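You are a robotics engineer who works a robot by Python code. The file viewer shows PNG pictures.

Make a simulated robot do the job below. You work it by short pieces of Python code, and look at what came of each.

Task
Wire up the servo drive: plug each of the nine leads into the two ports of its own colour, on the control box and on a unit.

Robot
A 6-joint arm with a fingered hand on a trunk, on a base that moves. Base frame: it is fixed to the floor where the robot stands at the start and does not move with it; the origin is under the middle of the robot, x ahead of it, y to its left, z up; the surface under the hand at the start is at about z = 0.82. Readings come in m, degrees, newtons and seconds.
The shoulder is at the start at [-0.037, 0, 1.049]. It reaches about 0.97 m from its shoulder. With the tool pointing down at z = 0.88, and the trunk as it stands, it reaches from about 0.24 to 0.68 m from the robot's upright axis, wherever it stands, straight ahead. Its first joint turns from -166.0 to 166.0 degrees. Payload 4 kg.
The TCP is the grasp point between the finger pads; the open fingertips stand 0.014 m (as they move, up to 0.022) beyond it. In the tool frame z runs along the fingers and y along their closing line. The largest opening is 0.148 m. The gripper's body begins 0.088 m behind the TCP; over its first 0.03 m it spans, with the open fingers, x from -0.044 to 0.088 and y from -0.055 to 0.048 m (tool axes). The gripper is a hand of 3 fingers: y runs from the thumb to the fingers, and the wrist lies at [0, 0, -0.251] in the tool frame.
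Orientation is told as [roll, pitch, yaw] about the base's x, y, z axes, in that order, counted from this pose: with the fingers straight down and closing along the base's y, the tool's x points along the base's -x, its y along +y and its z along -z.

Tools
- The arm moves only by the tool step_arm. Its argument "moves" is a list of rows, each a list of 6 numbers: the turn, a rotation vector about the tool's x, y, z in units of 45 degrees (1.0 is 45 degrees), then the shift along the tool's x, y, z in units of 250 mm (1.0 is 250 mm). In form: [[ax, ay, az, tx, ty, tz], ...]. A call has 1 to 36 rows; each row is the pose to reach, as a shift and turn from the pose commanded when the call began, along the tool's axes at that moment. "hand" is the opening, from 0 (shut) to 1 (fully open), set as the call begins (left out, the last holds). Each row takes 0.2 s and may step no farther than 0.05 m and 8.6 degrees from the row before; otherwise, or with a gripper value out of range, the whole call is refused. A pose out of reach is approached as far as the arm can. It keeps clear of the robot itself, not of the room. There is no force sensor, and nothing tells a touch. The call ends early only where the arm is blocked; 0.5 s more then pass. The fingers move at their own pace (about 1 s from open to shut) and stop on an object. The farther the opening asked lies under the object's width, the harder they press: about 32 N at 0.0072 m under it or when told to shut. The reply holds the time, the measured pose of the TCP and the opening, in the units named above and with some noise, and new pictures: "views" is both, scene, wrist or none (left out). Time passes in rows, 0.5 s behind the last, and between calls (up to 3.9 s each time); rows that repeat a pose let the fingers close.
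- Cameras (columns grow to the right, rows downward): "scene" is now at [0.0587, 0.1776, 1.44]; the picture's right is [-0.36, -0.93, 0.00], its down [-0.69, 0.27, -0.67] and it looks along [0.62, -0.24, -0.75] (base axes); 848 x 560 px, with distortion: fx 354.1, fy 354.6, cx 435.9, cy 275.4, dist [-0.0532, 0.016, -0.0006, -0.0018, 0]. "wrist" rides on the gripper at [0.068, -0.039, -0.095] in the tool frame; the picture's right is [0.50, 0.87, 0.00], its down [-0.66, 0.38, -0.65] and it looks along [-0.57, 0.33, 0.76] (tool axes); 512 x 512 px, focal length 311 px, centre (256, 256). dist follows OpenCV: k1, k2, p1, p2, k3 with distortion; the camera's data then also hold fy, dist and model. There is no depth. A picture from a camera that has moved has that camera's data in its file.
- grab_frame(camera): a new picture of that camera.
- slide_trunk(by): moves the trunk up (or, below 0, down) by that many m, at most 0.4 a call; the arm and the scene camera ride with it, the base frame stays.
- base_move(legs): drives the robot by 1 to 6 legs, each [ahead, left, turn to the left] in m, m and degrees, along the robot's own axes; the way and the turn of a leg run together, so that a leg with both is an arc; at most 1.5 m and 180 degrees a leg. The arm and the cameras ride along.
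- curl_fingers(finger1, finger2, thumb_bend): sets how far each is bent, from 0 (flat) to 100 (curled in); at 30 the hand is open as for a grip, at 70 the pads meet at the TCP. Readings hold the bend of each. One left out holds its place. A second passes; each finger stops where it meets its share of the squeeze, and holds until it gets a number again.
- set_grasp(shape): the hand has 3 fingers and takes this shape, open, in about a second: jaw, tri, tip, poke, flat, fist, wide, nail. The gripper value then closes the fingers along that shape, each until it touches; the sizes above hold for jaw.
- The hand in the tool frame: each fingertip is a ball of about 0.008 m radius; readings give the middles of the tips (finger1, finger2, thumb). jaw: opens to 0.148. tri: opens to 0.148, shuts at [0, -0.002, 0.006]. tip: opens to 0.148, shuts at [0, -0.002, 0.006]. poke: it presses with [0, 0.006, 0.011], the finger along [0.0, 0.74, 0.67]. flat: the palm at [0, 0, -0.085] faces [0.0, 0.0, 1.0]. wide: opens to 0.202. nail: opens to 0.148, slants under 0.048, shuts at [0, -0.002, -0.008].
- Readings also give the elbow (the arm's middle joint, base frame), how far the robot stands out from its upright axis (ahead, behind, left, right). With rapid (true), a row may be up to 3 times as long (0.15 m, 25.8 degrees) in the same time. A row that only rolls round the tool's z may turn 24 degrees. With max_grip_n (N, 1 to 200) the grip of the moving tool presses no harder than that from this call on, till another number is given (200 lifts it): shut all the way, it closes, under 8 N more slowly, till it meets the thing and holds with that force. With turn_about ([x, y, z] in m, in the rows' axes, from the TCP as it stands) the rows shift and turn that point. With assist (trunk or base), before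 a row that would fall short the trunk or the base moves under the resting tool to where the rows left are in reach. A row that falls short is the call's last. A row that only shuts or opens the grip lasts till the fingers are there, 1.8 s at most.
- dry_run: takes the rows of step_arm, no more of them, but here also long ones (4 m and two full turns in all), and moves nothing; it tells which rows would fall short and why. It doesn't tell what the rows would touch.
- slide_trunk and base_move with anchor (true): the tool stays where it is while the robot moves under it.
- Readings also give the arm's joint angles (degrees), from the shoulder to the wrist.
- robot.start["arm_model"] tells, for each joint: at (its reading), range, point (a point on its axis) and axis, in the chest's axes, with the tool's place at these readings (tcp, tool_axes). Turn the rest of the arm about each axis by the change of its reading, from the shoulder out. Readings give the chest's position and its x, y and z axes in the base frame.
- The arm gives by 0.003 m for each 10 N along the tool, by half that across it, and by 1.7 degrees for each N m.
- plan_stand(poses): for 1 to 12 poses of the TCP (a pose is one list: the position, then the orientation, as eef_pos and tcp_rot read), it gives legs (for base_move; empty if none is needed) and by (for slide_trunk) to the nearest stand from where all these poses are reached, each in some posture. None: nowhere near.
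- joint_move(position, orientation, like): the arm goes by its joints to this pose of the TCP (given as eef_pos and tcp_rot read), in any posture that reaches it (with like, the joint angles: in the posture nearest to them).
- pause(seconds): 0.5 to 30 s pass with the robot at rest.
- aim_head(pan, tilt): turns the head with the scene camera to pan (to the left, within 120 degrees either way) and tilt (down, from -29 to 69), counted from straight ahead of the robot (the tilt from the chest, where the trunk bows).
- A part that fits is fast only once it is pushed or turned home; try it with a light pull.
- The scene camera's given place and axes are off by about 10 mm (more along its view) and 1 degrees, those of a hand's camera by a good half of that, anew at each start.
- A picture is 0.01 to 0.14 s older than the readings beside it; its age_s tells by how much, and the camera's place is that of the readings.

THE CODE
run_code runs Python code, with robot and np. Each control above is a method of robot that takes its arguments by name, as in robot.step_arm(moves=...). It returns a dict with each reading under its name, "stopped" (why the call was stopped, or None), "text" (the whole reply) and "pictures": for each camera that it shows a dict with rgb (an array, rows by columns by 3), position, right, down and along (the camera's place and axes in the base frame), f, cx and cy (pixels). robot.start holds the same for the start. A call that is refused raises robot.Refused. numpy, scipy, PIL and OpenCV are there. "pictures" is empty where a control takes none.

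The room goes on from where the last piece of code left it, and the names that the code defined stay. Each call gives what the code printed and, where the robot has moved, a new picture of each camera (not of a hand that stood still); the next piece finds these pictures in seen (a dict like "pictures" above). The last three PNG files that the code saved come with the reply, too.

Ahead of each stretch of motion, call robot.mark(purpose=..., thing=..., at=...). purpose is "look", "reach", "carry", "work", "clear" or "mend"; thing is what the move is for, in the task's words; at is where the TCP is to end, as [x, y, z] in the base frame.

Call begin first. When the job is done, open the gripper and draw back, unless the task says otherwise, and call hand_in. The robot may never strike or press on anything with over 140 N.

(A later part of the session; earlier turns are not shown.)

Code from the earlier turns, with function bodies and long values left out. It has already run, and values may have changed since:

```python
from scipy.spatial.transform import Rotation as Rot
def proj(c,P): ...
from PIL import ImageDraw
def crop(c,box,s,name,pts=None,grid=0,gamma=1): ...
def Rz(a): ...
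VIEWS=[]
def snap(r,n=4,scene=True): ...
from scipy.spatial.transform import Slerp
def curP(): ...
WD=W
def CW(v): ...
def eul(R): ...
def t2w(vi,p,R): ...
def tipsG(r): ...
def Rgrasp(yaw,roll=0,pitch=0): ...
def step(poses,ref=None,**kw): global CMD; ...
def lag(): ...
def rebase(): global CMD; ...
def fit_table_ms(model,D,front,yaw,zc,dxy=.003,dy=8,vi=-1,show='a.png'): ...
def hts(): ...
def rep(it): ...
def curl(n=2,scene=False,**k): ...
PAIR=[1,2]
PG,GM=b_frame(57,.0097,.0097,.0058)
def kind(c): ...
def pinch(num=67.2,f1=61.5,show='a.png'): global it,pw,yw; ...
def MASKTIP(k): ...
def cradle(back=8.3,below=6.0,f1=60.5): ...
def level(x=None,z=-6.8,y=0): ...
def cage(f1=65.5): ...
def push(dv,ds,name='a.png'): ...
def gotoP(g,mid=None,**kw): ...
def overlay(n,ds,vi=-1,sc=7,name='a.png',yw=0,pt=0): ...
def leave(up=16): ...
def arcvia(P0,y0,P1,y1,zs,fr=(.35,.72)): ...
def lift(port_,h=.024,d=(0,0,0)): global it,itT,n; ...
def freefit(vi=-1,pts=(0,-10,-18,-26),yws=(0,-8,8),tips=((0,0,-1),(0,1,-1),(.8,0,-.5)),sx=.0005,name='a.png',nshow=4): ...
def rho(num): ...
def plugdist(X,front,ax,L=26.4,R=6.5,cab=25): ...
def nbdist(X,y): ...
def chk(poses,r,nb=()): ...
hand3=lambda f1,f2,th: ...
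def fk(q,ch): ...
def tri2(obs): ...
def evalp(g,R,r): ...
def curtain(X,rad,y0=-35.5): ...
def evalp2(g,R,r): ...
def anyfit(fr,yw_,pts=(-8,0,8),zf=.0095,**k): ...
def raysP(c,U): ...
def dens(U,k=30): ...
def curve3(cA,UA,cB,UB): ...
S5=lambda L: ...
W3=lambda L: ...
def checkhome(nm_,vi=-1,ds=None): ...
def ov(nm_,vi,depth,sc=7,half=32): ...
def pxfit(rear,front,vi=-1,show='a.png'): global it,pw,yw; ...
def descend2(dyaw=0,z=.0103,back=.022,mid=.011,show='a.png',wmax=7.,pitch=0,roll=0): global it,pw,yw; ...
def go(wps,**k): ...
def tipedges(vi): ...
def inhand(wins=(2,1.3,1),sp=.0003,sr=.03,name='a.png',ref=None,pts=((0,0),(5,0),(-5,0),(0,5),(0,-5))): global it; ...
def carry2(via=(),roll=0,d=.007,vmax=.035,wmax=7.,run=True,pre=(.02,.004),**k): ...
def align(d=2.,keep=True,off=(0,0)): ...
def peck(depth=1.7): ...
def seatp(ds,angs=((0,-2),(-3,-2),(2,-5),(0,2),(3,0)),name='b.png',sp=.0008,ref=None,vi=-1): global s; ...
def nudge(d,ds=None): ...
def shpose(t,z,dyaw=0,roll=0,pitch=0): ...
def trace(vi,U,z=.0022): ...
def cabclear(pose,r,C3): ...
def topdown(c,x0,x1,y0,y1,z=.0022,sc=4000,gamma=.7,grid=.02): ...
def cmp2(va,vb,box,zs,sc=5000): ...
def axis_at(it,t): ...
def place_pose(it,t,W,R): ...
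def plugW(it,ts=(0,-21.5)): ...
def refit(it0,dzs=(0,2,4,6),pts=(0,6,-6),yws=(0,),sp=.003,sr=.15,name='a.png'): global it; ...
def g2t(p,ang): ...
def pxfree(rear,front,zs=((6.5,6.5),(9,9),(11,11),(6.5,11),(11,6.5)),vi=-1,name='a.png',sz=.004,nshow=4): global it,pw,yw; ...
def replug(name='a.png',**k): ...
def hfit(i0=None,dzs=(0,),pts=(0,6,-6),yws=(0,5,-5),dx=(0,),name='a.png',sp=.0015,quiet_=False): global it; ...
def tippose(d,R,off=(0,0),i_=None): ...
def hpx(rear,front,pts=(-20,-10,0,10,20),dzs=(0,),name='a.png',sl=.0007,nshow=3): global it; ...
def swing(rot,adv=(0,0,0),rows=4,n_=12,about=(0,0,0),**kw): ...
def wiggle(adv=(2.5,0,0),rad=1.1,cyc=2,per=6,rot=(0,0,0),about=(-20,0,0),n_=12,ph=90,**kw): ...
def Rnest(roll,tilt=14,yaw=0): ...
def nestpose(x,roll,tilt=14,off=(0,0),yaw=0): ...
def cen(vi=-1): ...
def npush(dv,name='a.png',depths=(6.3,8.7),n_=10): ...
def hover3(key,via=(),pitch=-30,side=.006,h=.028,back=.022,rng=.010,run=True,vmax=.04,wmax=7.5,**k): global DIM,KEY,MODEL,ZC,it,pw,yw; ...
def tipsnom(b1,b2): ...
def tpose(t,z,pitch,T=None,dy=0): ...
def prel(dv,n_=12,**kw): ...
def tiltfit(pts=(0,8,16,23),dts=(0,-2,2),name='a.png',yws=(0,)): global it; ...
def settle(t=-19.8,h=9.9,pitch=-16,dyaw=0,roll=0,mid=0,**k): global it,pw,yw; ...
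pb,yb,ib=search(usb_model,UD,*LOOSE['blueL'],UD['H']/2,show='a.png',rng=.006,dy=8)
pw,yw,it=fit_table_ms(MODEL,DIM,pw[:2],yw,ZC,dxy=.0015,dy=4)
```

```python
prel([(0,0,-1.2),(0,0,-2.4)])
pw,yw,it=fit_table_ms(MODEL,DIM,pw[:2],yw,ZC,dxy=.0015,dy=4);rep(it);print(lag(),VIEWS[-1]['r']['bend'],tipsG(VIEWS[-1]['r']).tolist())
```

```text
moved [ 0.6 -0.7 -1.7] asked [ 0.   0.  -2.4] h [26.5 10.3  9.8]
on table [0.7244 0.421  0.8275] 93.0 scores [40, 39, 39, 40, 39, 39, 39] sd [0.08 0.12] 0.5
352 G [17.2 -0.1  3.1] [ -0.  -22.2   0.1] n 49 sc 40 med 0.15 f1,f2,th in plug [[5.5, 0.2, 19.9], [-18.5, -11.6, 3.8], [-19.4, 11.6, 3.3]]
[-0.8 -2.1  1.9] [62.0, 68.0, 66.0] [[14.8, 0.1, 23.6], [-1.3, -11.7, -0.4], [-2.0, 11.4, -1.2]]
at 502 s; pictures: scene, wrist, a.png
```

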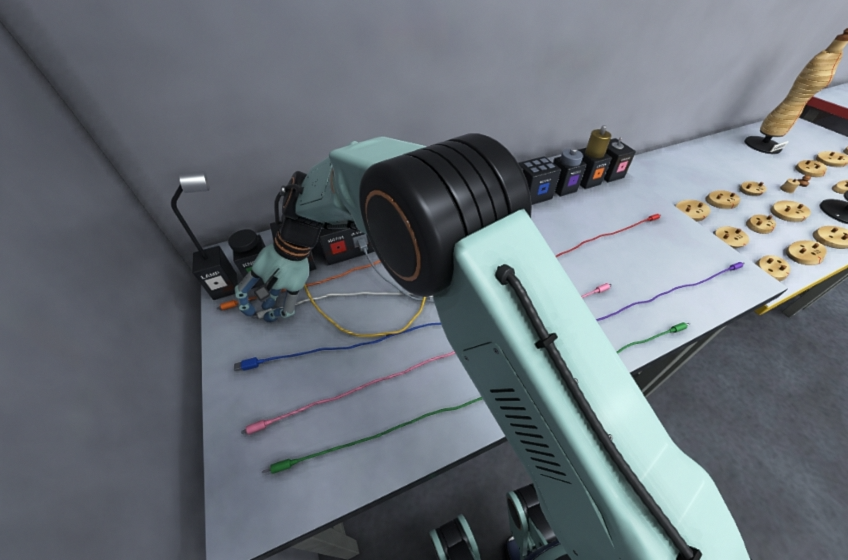

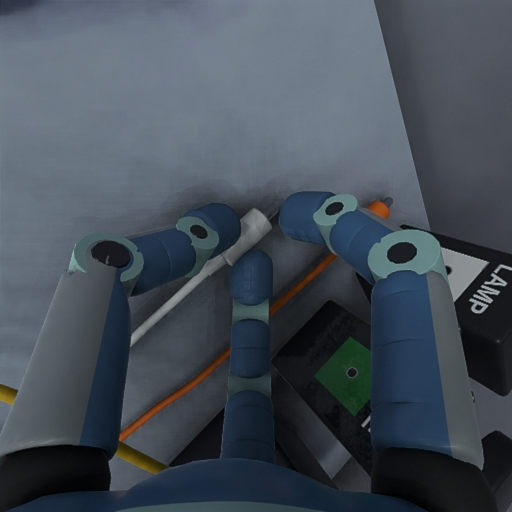

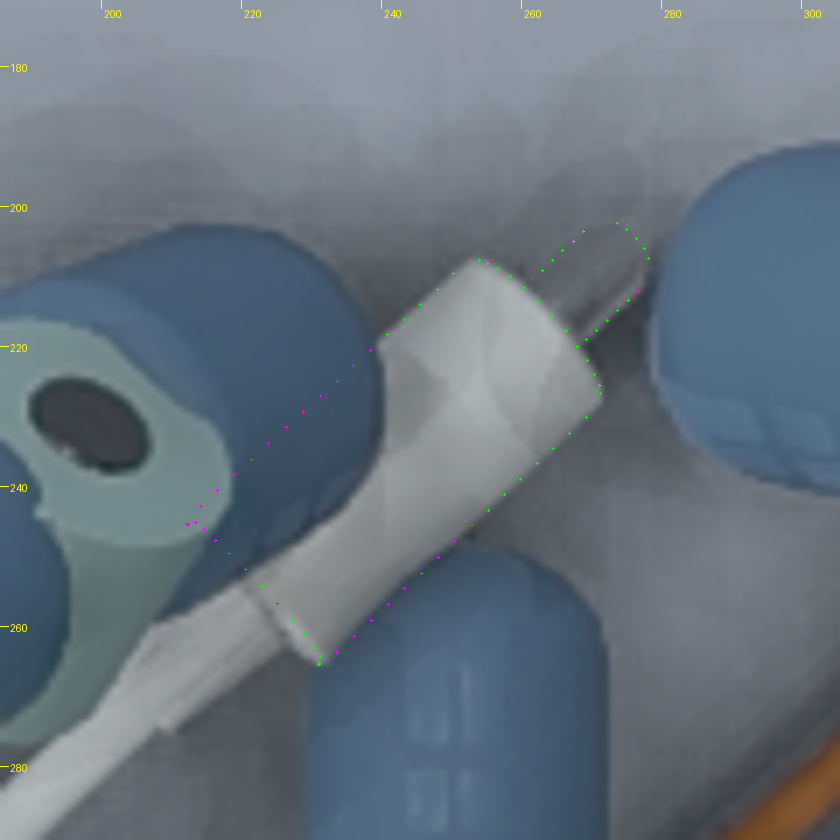

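```python
lift('Uwhite',h=.020,d=(-.008,0,0));plugW(it)
```

```text
clearance mm: {'table': (4.9, 'thtip', 0)}
4 rows; q min [ -18.   39.   71. -142.  -55.  141.] max [ -17.   42.   73. -141.  -54.  142.] err 0.0
locate 353 {'Ugreen': 30} [-0.33  0.71 -0.11] [ 0.03  0.   -0.01] 0.06
miss mm [ 1.1 -0.1 -2.9] deg [-0.  -0.1 -0. ] lag [ 1.1 -0.1 -2.9] bend [62.0, 68.0, 66.0] tips [[14.8, 0.1, 23.6], [-1.3, -11.7, -0.4], [-2.0, 11.4, -1.2]]
[37, 38, 34, 24, 36]
353 G [17.8 -0.3  2.3] [ -0.2 -21.6   0.6] n 48 sc 39 med 0.2 f1,f2,th in plug [[5.1, 0.3, 20.9], [-18.8, -11.2, 4.5], [-19.5, 11.9, 4.0]]
tip vs Uwhite (in, left, up) mm [-85.92 -47.79 -22.49] angles [-0.1  0.6 90.8]
axis [[717.7, 421.1, 22.7], [719.0, 399.7, 22.9]] [-0.1  0.6 93.5] tips h [43.6 27.4 26.9]
at 503 s; pictures: scene, wrist, a.png
```

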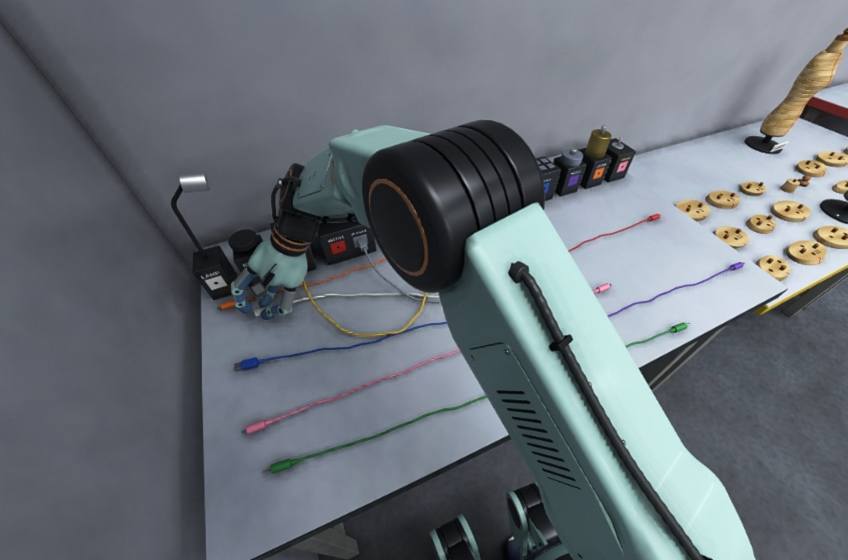

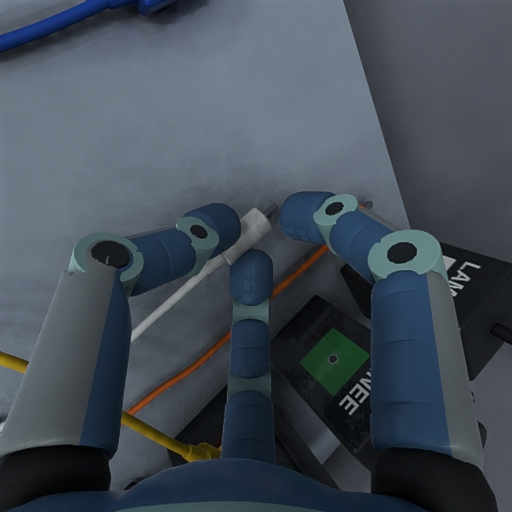

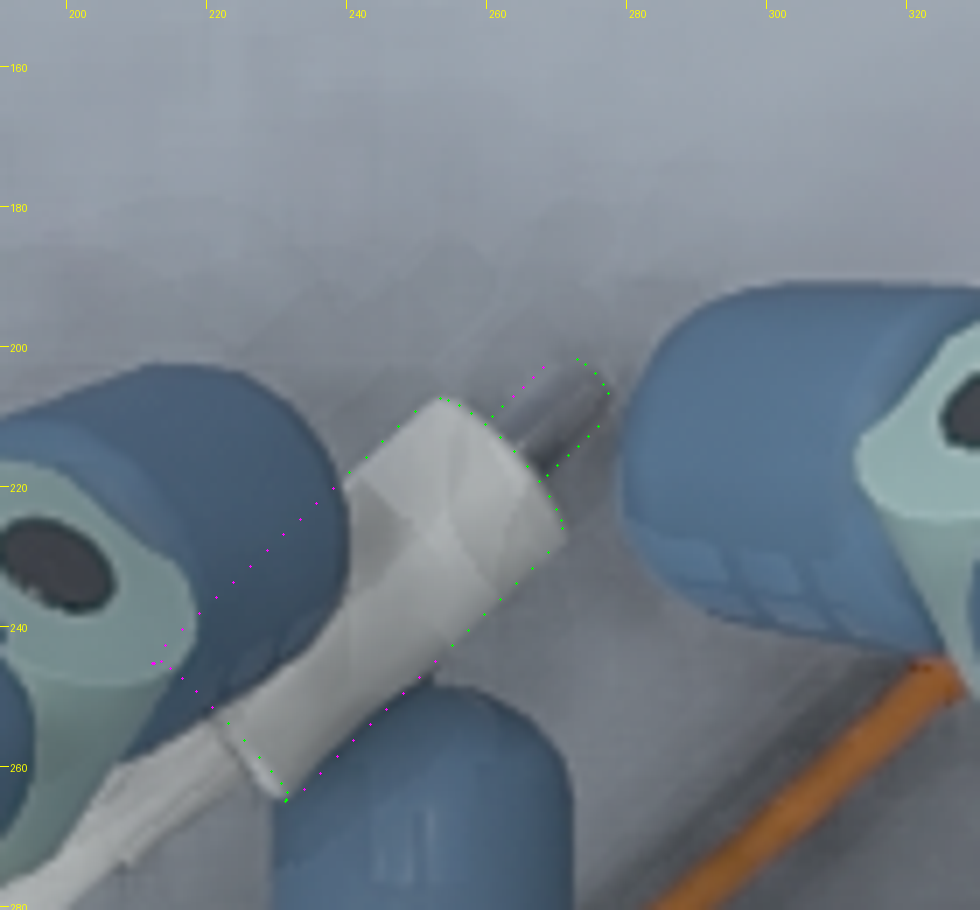

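```python
rebase()
hd=88.
ub=Rz(yb)[:,0];W=np.r_[np.array(pb)[:2],WD['zt']]-ub*.0264+[0,0,.0176]
R=Rgrasp(hd,0,-21)
g=place_pose(it,-15.5,W+[0,0,.0045],R)
P=curP()[0]
robot.mark(purpose='carry',thing='white lead plug',at=[float(x) for x in g[0]])
v=go([((P+g[0])/2+[0,0,.008],Rgrasp(92,0,-22)),(g[0]+[.004,0,.004],R),g],vmax=.016,n=10,scene=False)
hfit();plugW(it,(0,-15.5,-26));print(W)
```

```text
clearance mm: {}
9 rows; q min [ -23.   28.   74. -141.  -54.  136.] max [ -18.   39.   98. -131.  -39.  141.] err 0.0
locate 354 {} [0. 0. 0.] [0. 0. 0.] None
miss mm [-1.   0.3  3. ] deg [ 0.1 -0.2 -0.2] lag [-1.   0.3  3. ] bend [62.0, 68.0, 66.0] tips [[14.8, 0.1, 23.6], [-1.3, -11.7, -0.4], [-2.0, 11.4, -1.2]]
[42, 23, 42, 42, 27, 42, 42, 41, 20]
354 G [18.  -0.4  2.4] [ -0.4 -23.8   1. ] n 51 sc 42 med 0.16 f1,f2,th in plug [[5.6, 0.4, 20.7], [-19.0, -11.0, 5.3], [-19.6, 12.1, 4.8]]
tip vs Uwhite (in, left, up) mm [-178.25  -20.33  -19.31] angles [-0.2 -2.9 86.1]
axis [[623.4, 444.3, 25.3], [623.1, 428.8, 24.5], [622.8, 418.3, 24.0]] [-0.2 -2.9 88.7] tips h [46.4 29.7 29.1]
[0.6239 0.4282 0.8386]
at 505 s; pictures: scene, wrist, a.png
```

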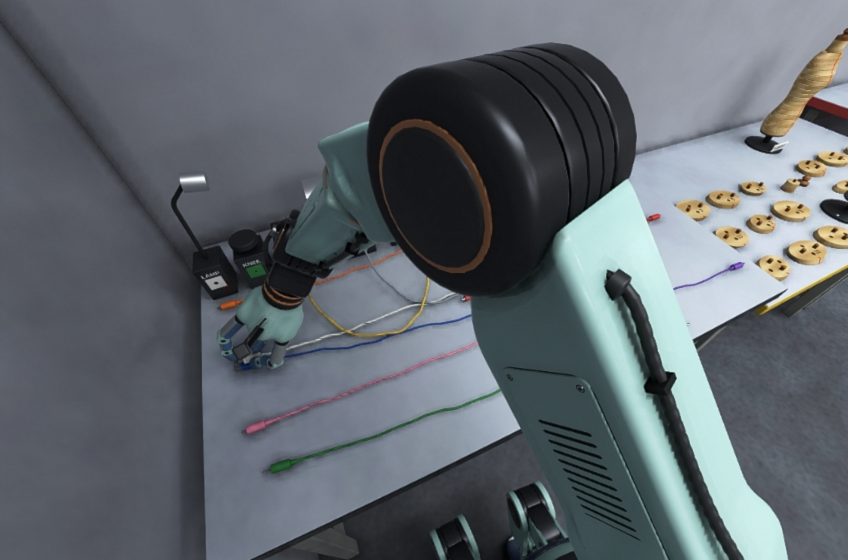

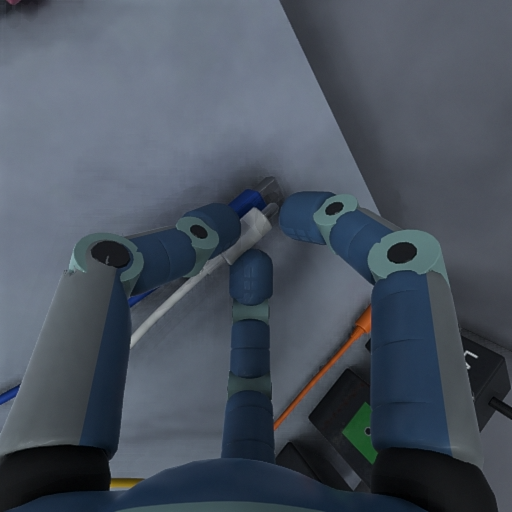

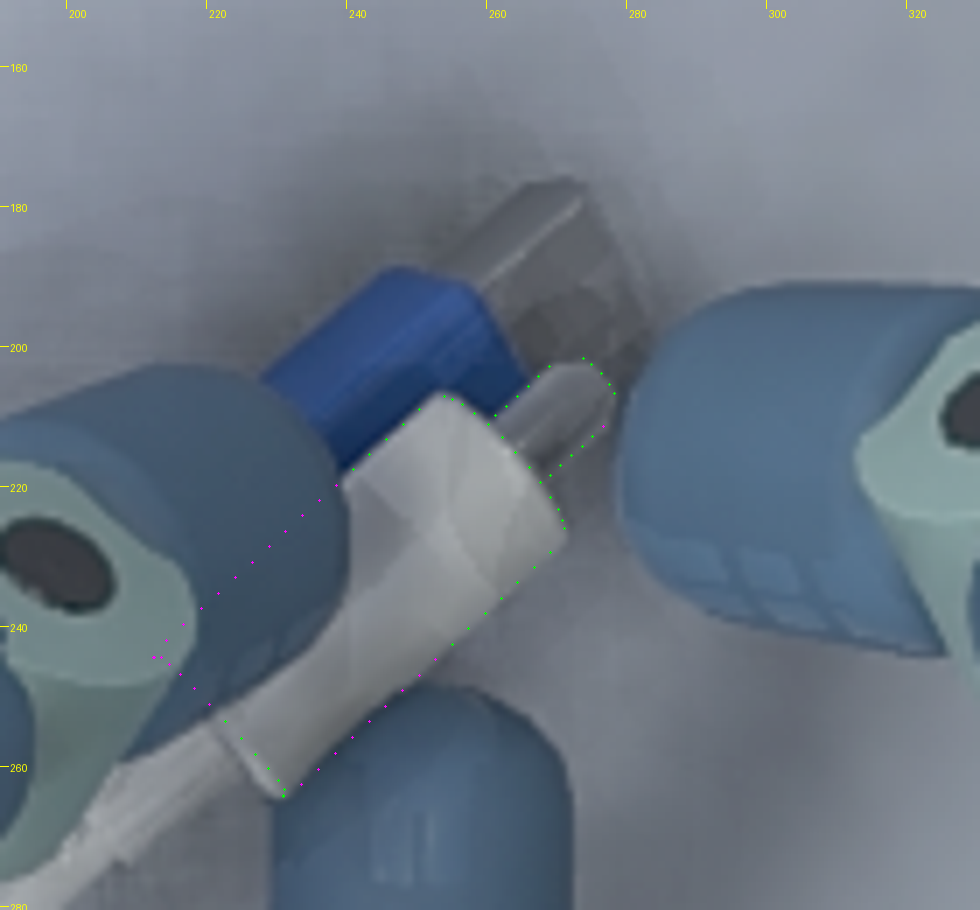

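```python
itW=it
UM=kind('blue');print(UM[2])
pb2,yb2,ib=fit_table_ms(UM[0],UM[1],np.array(pb)[:2],yb,UM[2],dxy=.001,dy=3,show='a.png')
def drawm(vi,items,box,sc=7,name='a.png'):
    c=CW(VIEWS[vi]);im=crop(c,box,sc,None,gamma=.6,grid=20);d=ImageDraw.Draw(im)
    for M,D,p,Q,col in items:
        P,T=M(D,Q.T@(c['position']-p))
        for q in P:
            u=proj(c,p+Q@q);X,Y=(u[0]+.5-int(box[0]))*sc,(u[1]+.5-int(box[1]))*sc;d.ellipse([X-1,Y-1,X+1,Y+1],fill=col)
    im.save(name)
drawm(-1,[(UM[0],UM[1],np.r_[np.array(pb)[:2],WD['zt']+UM[2]],Rz(yb),(255,0,0)),(UM[0],UM[1],pb2,Rz(yb2),(0,255,0))],(190,160,310,280))
```

```text
0.005537599699157736
on table [0.6265 0.4547 0.8265] 84.5 scores [43, 43, 43, 43, 43, 43, 43] sd [0.12 0.09] 0.4
at 505 s; pictures: a.png
```

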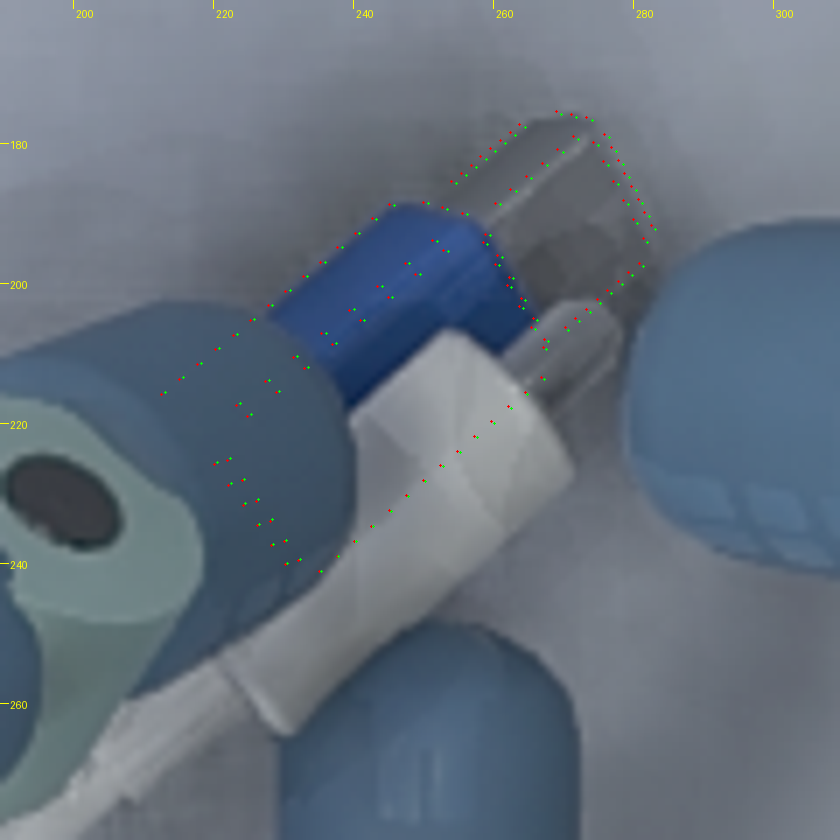

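```python
it=itW;pb,yb=pb2,yb2
ub=Rz(yb)[:,0];W=np.r_[np.array(pb)[:2],WD['zt']]-ub*.0264+[0,0,.0176]
rebase();R=Rgrasp(87.5,0,-23);g=place_pose(it,-16.5,W+[0,0,-.0003],R)
v=go([(g[0]+[0,0,.003],R),g],vmax=.004,n=10,scene=False,usecmd=False)
hfit();plugW(it,(0,-16.5,-26));print(W)
```

```text
clearance mm: {}
4 rows; q min [ -24.   27.   98. -135.  -38.  137.] max [ -23.   28.   98. -132.  -38.  140.] err 0.0
(still moving for 1 frames)
locate 355 {} [0. 0. 0.] [0. 0. 0.] None
miss mm [-1.5  0.3 -1.2] deg [-0.2  0.3  0.1] lag [-1.5  0.3 -1.2] bend [62.0, 65.0, 68.0] tips [[14.8, 0.1, 23.6], [-0.6, -13.4, -2.5], [-0.1, 12.6, -2.0]]
[21, 19, 13, 19, 17, 18, 23, 23, 21]
355 G [14.9  2.4  6.9] [ -5.  -35.6  10.2] n 33 sc 24 med 0.12 f1,f2,th in plug [[9.3, -3.5, 13.6], [-20.2, -13.0, 1.7], [-15.8, 12.6, 1.4]]
tip vs Uwhite (in, left, up) mm [-182.82  -20.44  -21.52] angles [ -0.6 -12.7  93.3]
axis [[619.9, 444.2, 21.6], [621.6, 428.2, 18.0], [622.6, 419.0, 15.9]] [ -0.6 -12.7  96. ] tips h [37.1 19.1 19.4]
[0.6239 0.4284 0.8386]
at 507 s; pictures: scene, wrist, a.png
```

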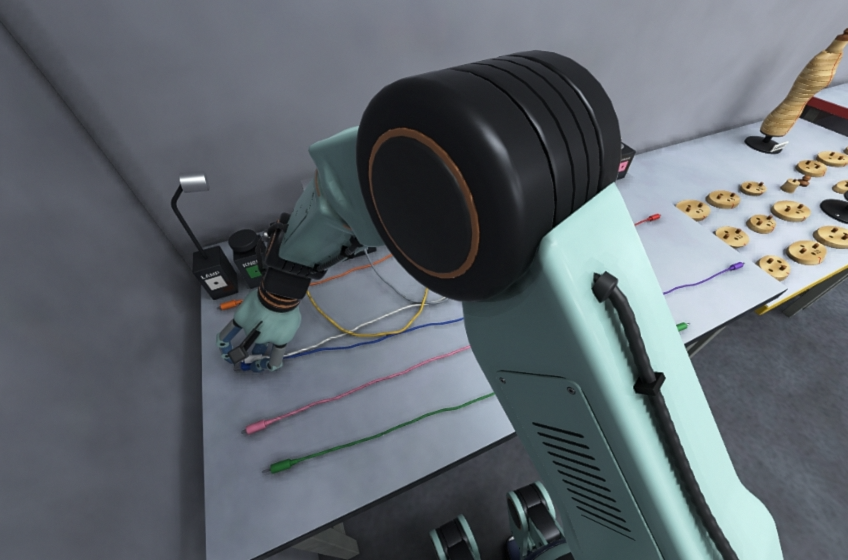

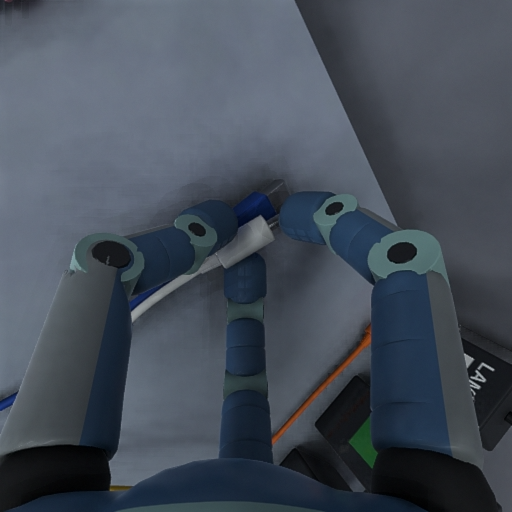

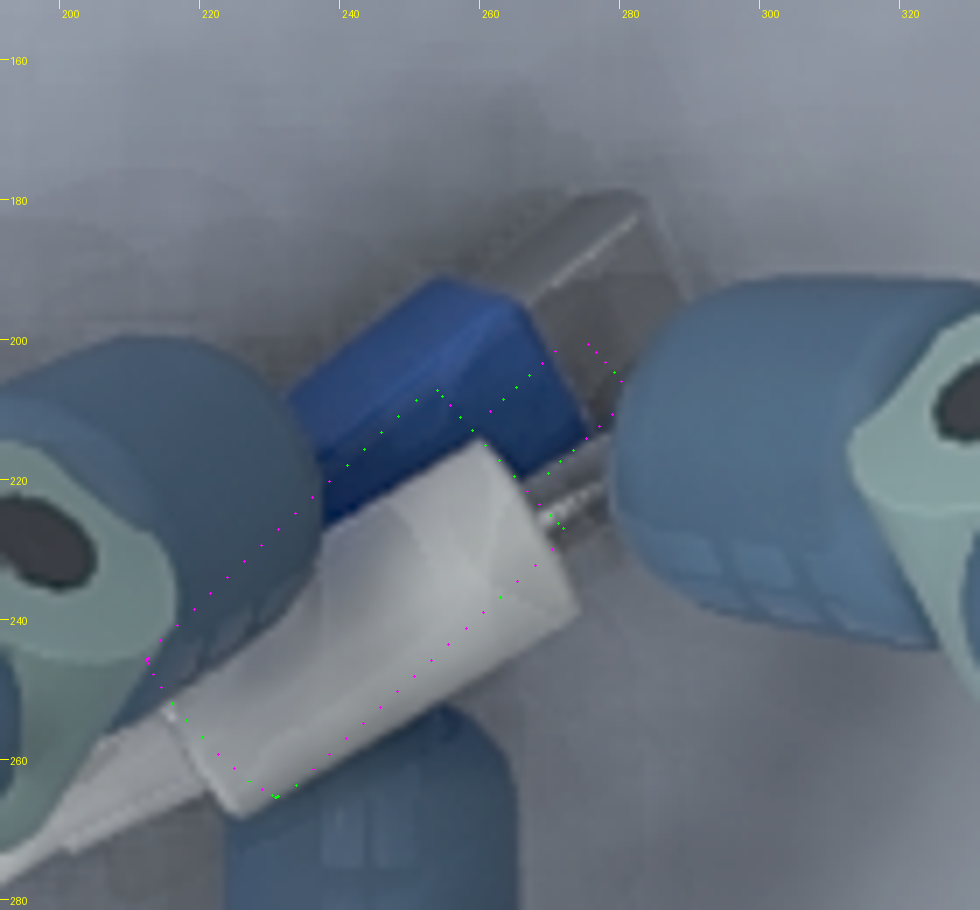

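```python
hpx((220.5,259.5),(266,226),pts=(-50,-40,-30,-20));plugW(it,(0,-16.5,-26));print(lag())
c=VIEWS[-1]['w'];crop(CW(VIEWS[-1]),(120,160,320,340),5,None,gamma=.6,grid=20).save('b.png')
```

```text
355 G [12.1 -0.9  9.1] [  6.2 -37.7  -5.6] n 53 sc 46 med 0.18 f1,f2,th in plug [[10.9, 2.3, 9.7], [-16.1, -13.8, -0.8], [-17.5, 12.1, -1.9]]
355 G [12.1 -1.   9. ] [  1.4 -37.2  -6. ] n 53 sc 46 med 0.18 f1,f2,th in plug [[10.8, 1.7, 10.1], [-16.0, -13.7, -1.9], [-17.5, 12.3, -0.9]]
355 G [12.2 -1.1  8.8] [ -1.4 -36.6  -6.4] n 53 sc 46 med 0.18 f1,f2,th in plug [[10.8, 1.2, 10.4], [-15.9, -13.6, -2.7], [-17.5, 12.3, -0.2]]
tip vs Uwhite (in, left, up) mm [-177.68  -22.63  -18.12] angles [  4.2 -14.5  80.3]
axis [[623.3, 442.3, 24.8], [621.3, 426.5, 20.6], [620.2, 417.3, 18.2]] [  4.2 -14.5  82.9] tips h [37.1 19.1 19.4]
[-1.5  0.3 -1.2]
at 507 s; pictures: a.png, b.png
```

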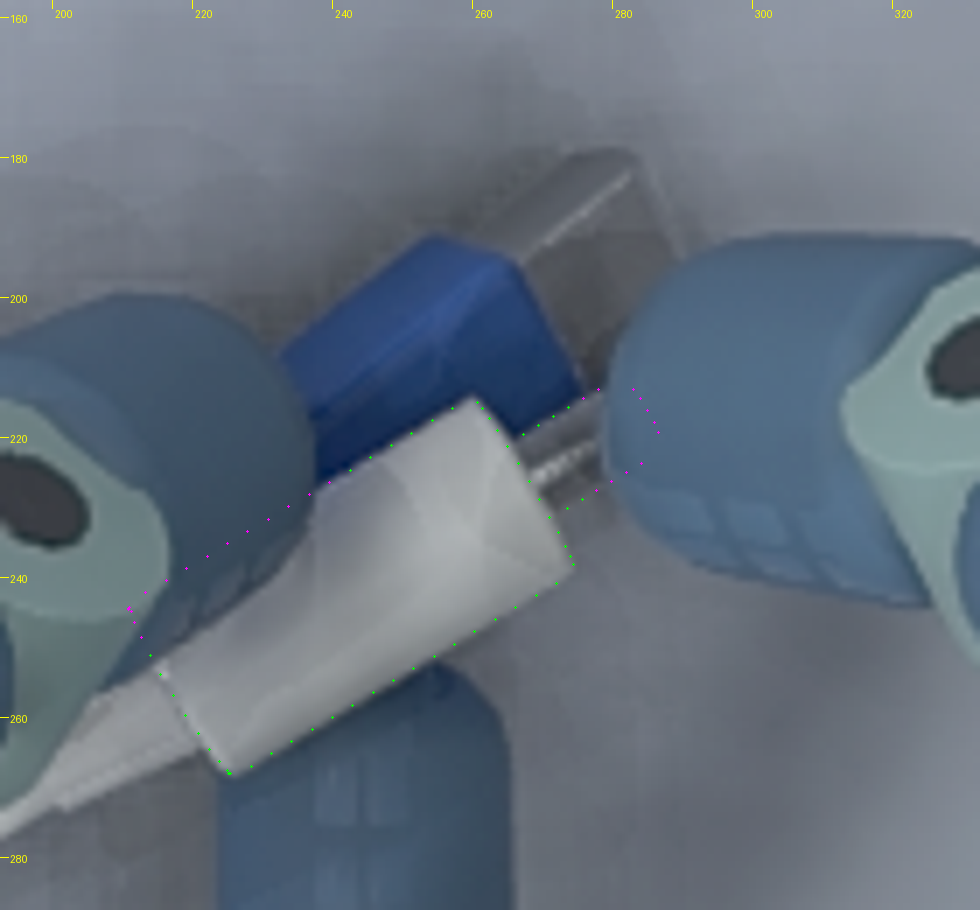

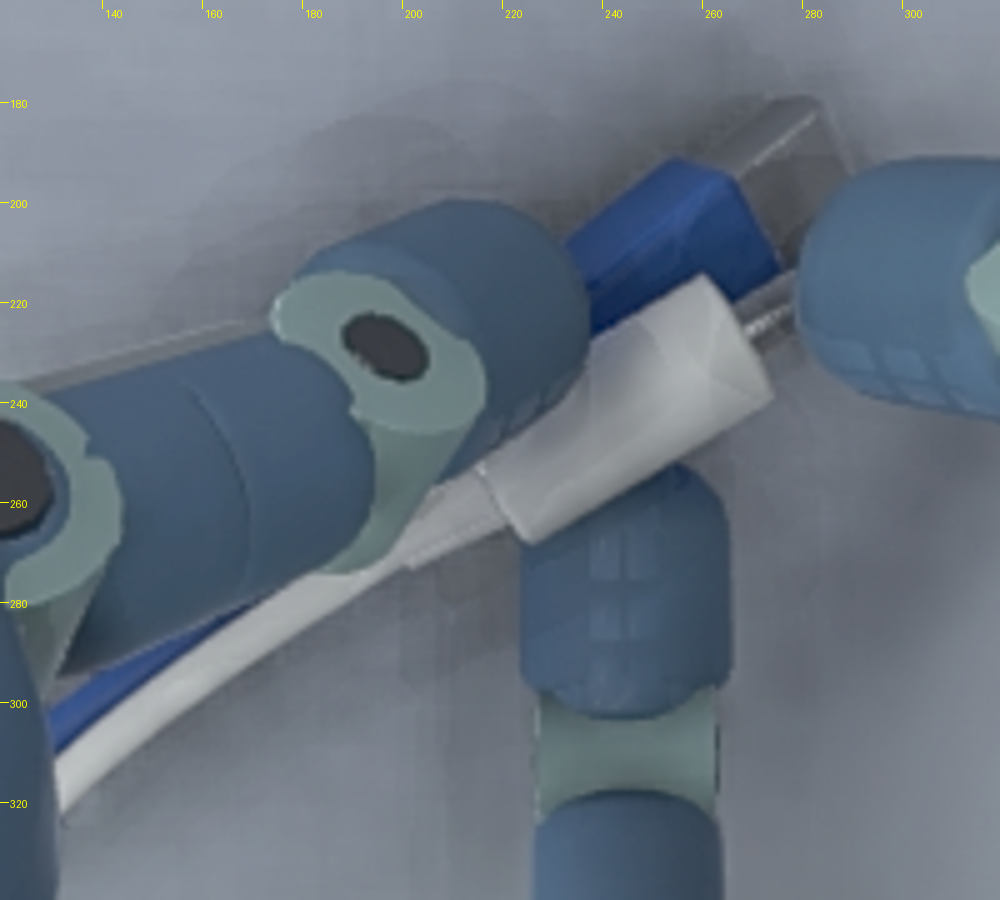

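```python
rebase();P,R=curP();d=np.array([.0024,.0033,-.0012])
r=step([(P+d*.5+[0,0,.0005],R),(P+d,R)]);snap(r,8,False);hfit(name=None);plugW(it,(0,-16.5,-26))
curl(finger1=62,finger2=64.6,thumb_bend=64.6,n=10)
crop(CW(VIEWS[-1]),(150,160,320,330),6,None,gamma=.6,grid=20).save('a.png');print(hts())
```

```text
(still moving for 1 frames)
[17, 19, 16, 19, 15, 17, 12, 14, 14]
356 G [12.9  0.3  9. ] [  4.2 -34.9  -2.2] n 29 sc 19 med 0.2 f1,f2,th in plug [[9.9, 0.6, 10.8], [-16.1, -12.3, 0.1], [-17.9, 10.7, -2.2]]
tip vs Uwhite (in, left, up) mm [-176.8   -18.71  -20.58] angles [  3.6 -11.6  83.1]
axis [[624.4, 446.1, 22.7], [623.2, 430.0, 19.4], [622.5, 420.7, 17.5]] [  3.6 -11.6  85.7] tips h [35.4 18.8 17.6]
locate 357 {} [0. 0. 0.] [0. 0. 0.] None
bend [62.0, 64.0, 63.0] tips [[14.8, 0.1, 23.6], [-2.9, -18.4, -4.3], [-3.0, 17.3, -4.5]] lag [-0.  -0.2 -0.4]
[35.4 16.6 16.7]
at 509 s; pictures: scene, wrist, a.png
```

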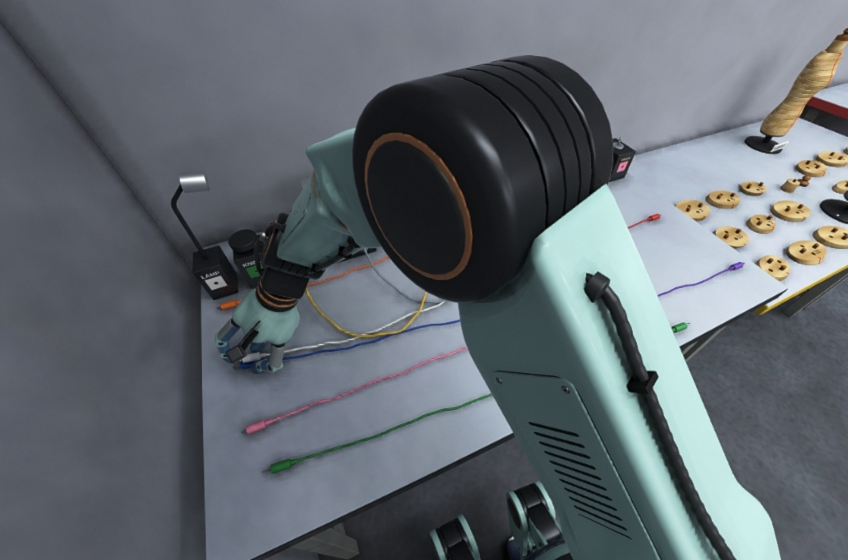

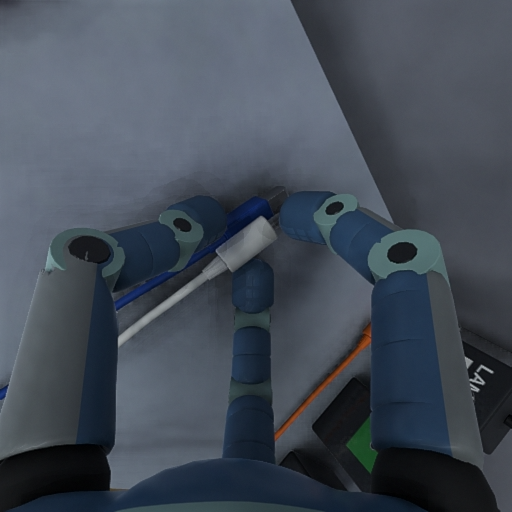

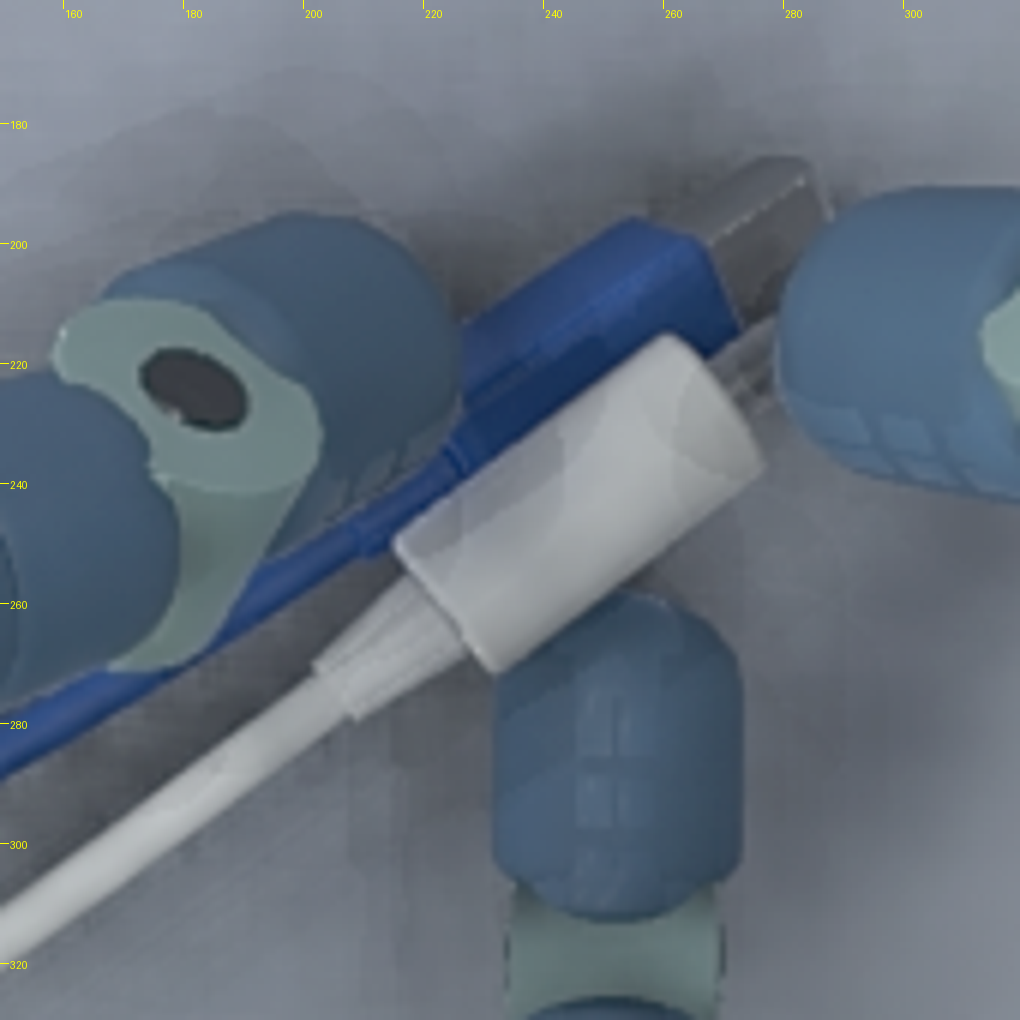

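```python
pxfree((223.5,260),(268,225.5),zs=((17.6,17.6),(16,19),(17.6,21),(20,22)),sz=.006)
pb3,yb3,ib=fit_table_ms(UM[0],UM[1],np.array(pb)[:2],yb,UM[2],dxy=.002,dy=6,show='b.png')
print(pb,yb)
```

```text
58 0.15 axis [[626.6, 446.3, 22.3], [625.0, 420.6, 18.6]] [-0.2 -8.1 86.5] tips h [35.4 16.6 16.7]
58 0.16 axis [[626.5, 446.3, 22.3], [625.0, 420.6, 18.5]] [ 0.  -8.3 86.6] tips h [35.4 16.6 16.7]
58 0.16 axis [[626.6, 446.3, 22.3], [625.0, 420.6, 18.5]] [-0.  -8.2 86.5] tips h [35.4 16.6 16.7]
56 0.14 axis [[628.0, 446.3, 19.8], [624.6, 420.6, 19.2]] [-0.  -1.3 82.5] tips h [35.4 16.6 16.7]
357 G [13.3 -1.8  8.7] [  0.  -31.4  -1.3] n 68 sc 58 med 0.15 f1,f2,th in plug [[9.0, 2.0, 11.9], [-20.3, -16.9, -2.9], [-21.1, 18.8, -2.6]]
on table [0.6286 0.4548 0.8265] 78.6 scores [34, 44, 27, 33, 28, 32, 33] sd [0.1  0.09] 0.4
[0.6265 0.4547 0.8265] 84.5
at 509 s; pictures: a.png, b.png
```

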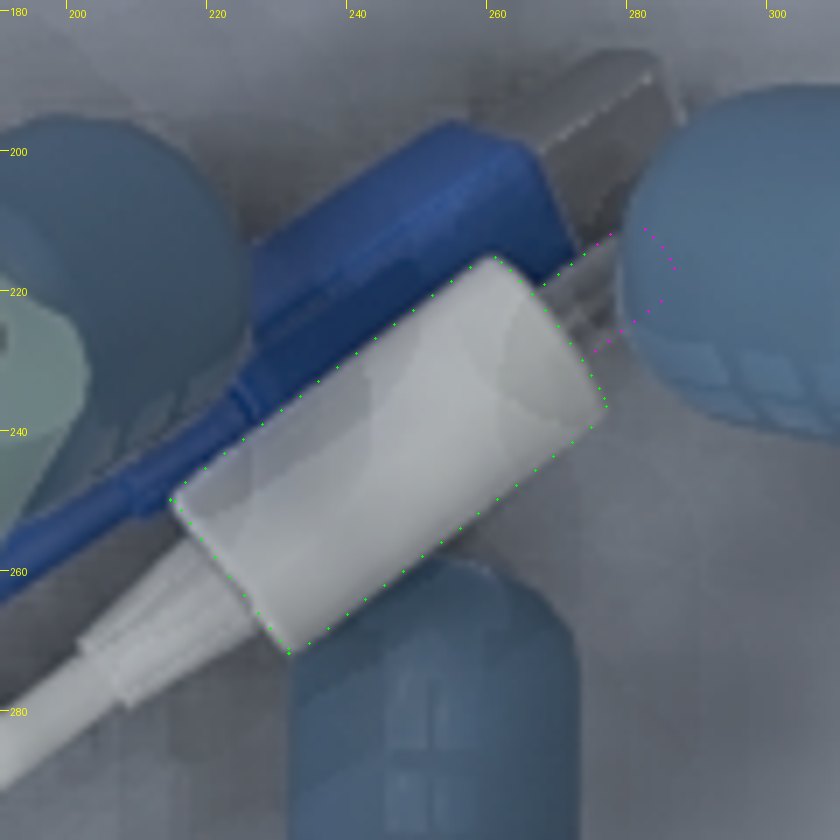

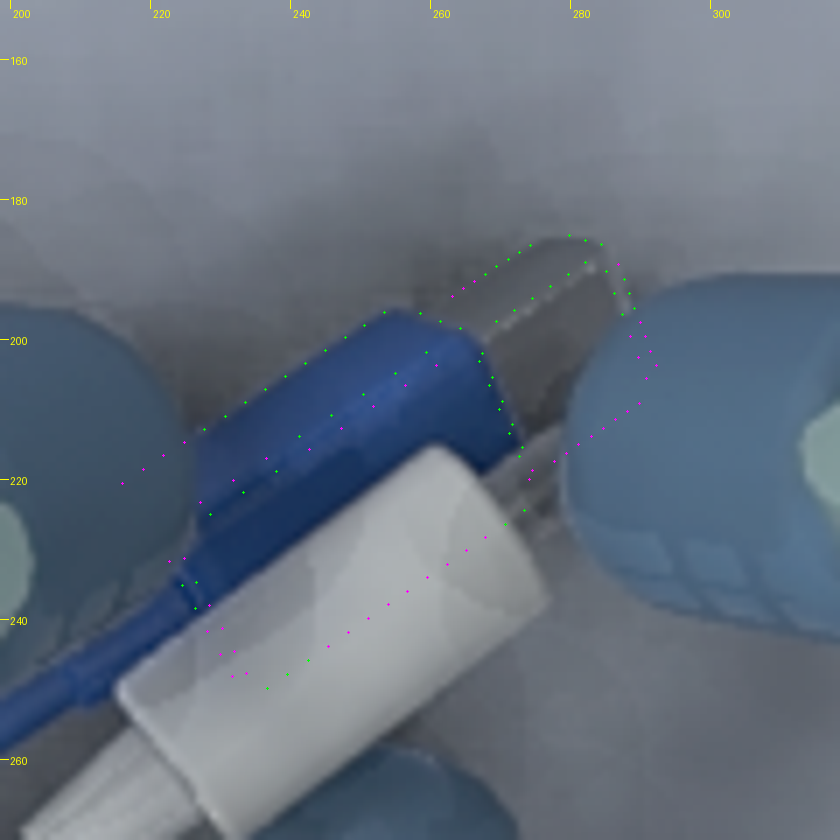

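```python
def around(t,dz,pitch,yaw_=None,zax=None,nrow=None,lat=0,**k):
    """put the pair's middle at t along the resting plug and dz mm from its axis; the hand turns about the pair on the way"""
    rebase();p,Q=t2w(it['vi'],it['p'],it['R']);y=eul(Q)[2] if yaw_ is None else yaw_
    T=np.array(VIEWS[-1]['r']['fingertips'])[PAIR].mean(0);a=GM@(T-PG);a[1]=0;a=GM.T@a
    m1=p+Q[:,0]*t/1000+Rz(y)[:,1]*lat/1000
    if zax is not None: m1[2]=WD['zt']+zax/1000
    m1[2]+=dz/1000;P,R0=curP();m0=P+R0@a;R1=Rgrasp(y,0,pitch);sl=Slerp([0,1],Rot.from_matrix([R0,R1]));W=[]
    for f,g_ in((.35,.15),(.7,.5),(1,1)):
        R=sl(f).as_matrix();m=m0+(m1-m0)*np.array([f,f,g_]);W.append((m-R@a,R))
    return go(W,vmax=.006,wmax=6.,n=10,scene=False,usecmd=False,**k)
robot.mark(purpose='reach',thing='white lead plug',at=[.625,.425,.836])
around(-21.3,-7,2,zax=19,run=False)
around(-21.3,-7,2,zax=19)
replug(sz=.006);crop(CW(VIEWS[-1]),(150,160,320,330),6,None,gamma=.6,grid=20).save('b.png')
```

```text
clearance mm: {'table': (3.5, 'thdip', 6)}
7 rows; q min [ -24.   29.   97. -133.  -52.   97.] max [-15.  34. 105. -94. -38. 138.] err 0.0
clearance mm: {'table': (3.5, 'thdip', 6)}
7 rows; q min [ -24.   29.   97. -133.  -52.   97.] max [-15.  34. 105. -94. -38. 138.] err 0.0
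locate 358 {} [0. 0. 0.] [0. 0. 0.] None
miss mm [ 1.3 -0.2 -0.8] deg [-0.   0.   0.2] lag [ 1.3 -0.2 -0.8] bend [62.0, 64.0, 63.0] tips [[14.8, 0.1, 23.6], [-2.1, -16.6, -3.1], [-3.0, 17.3, -4.5]]
68 0.08 axis [[628.4, 446.3, 19.9], [625.1, 420.6, 18.4]] [ 0.1 -3.3 82.7] tips h [39.8 12.4 11.1]
68 0.08 axis [[628.4, 446.3, 19.9], [625.1, 420.6, 18.4]] [ 0.1 -3.3 82.7] tips h [39.8 12.4 11.1]
62 0.12 axis [[628.2, 446.7, 20.3], [626.4, 421.1, 16.6]] [ 0.1 -8.2 85.9] tips h [39.8 12.4 11.1]
358 G [18.6 -0.6  3.6] [-0.1 -1.3 -4. ] n 72 sc 68 med 0.08 f1,f2,th in plug [[-3.4, 0.4, 20.0], [-19.7, -17.4, -6.3], [-23.0, 16.3, -7.6]]
at 511 s; pictures: scene, wrist, a.png, b.png
```

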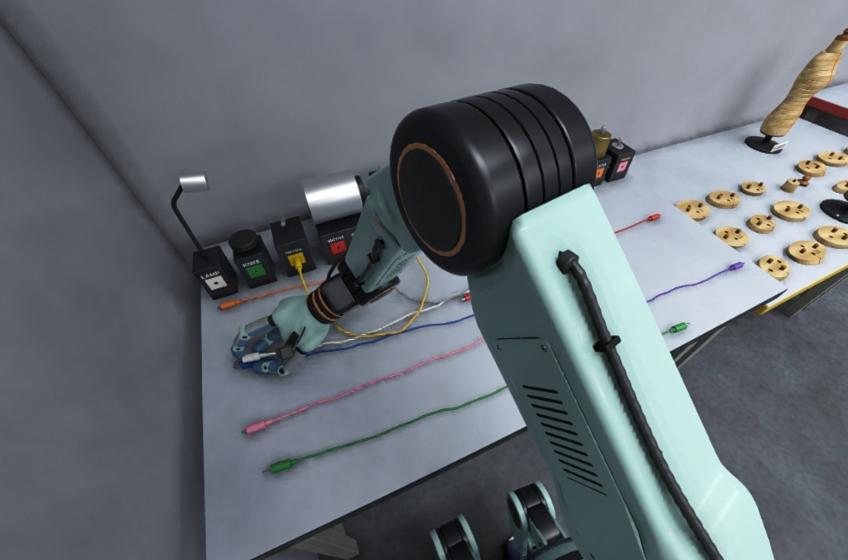

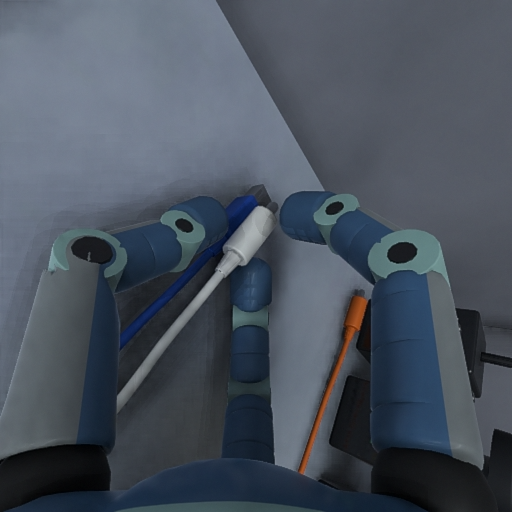

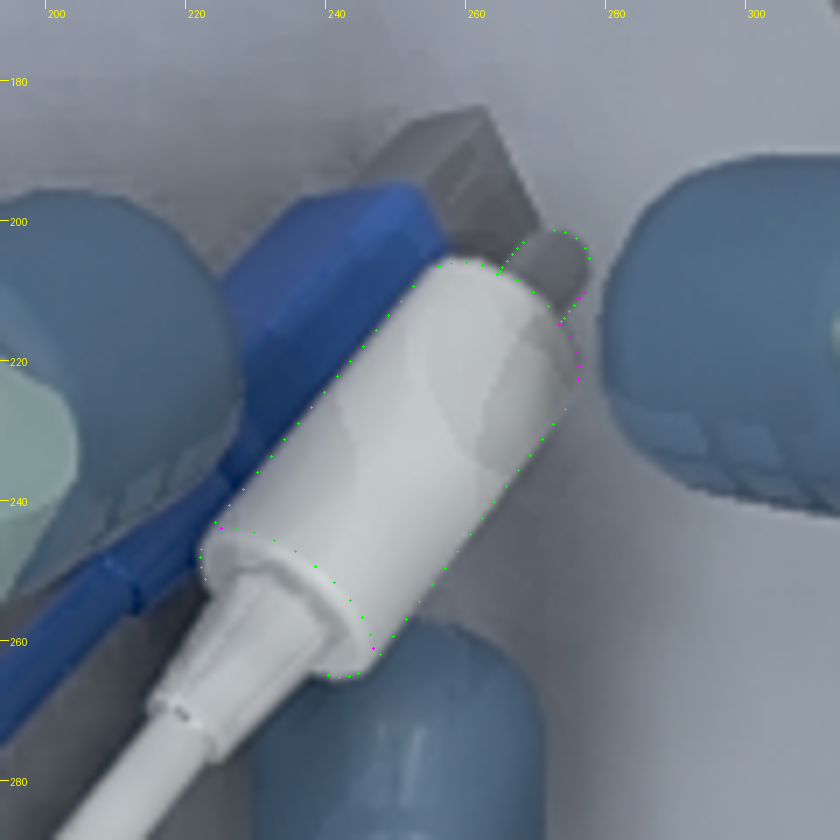

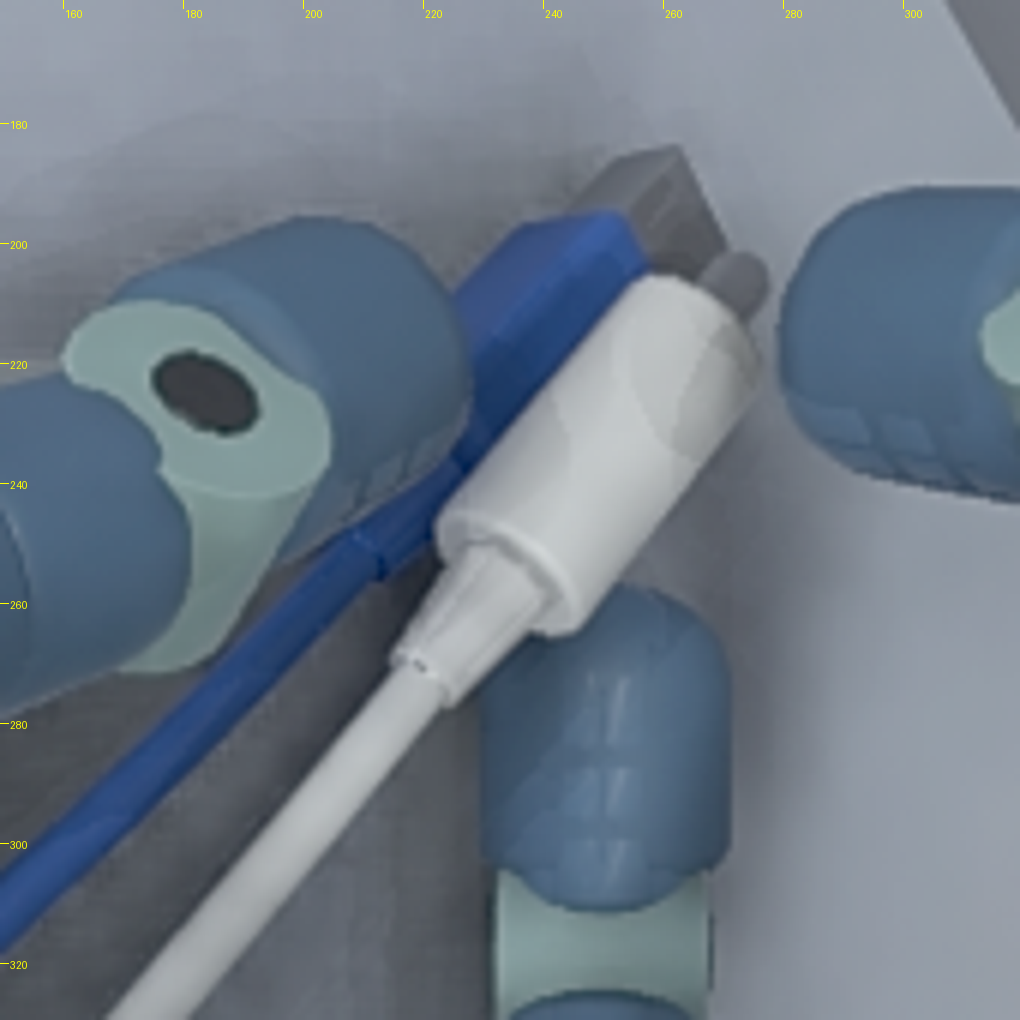

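```python
P,R=curP();r=step([(P+[0,0,.0015],R)],max_grip_n=40);snap(r,4,False);print(hts())
curl(finger1=65.2,finger2=65.6,thumb_bend=65.6,n=8);hfit(name='b.png',sp=.003);plugW(it)
```

```text
[41.5 14.2 12.8]
locate 360 {} [0. 0. 0.] [0. 0. 0.] None
bend [65.0, 65.0, 64.0] tips [[12.1, -0.3, 19.0], [-1.3, -15.8, -3.7], [-1.6, 15.8, -4.1]] lag [ 1.4 -0.8 -0.8]
[55, 55, 55, 55, 24, 55, 53, 47, 53]
360 G [18.7 -2.   3. ] [-0.  -1.9 -4.9] n 59 sc 55 med 0.08 f1,f2,th in plug [[-6.2, 1.1, 16.2], [-18.9, -15.5, -6.1], [-21.9, 16.0, -6.4]]
tip vs Uwhite (in, left, up) mm [-170.71  -19.29  -23.63] angles [ 0.  -3.8 79.1]
axis [[629.9, 445.7, 20.9], [626.8, 424.5, 19.5]] [ 0.  -3.8 81.8] tips h [36.6 13.5 13. ]
at 512 s; pictures: scene, wrist, b.png
```

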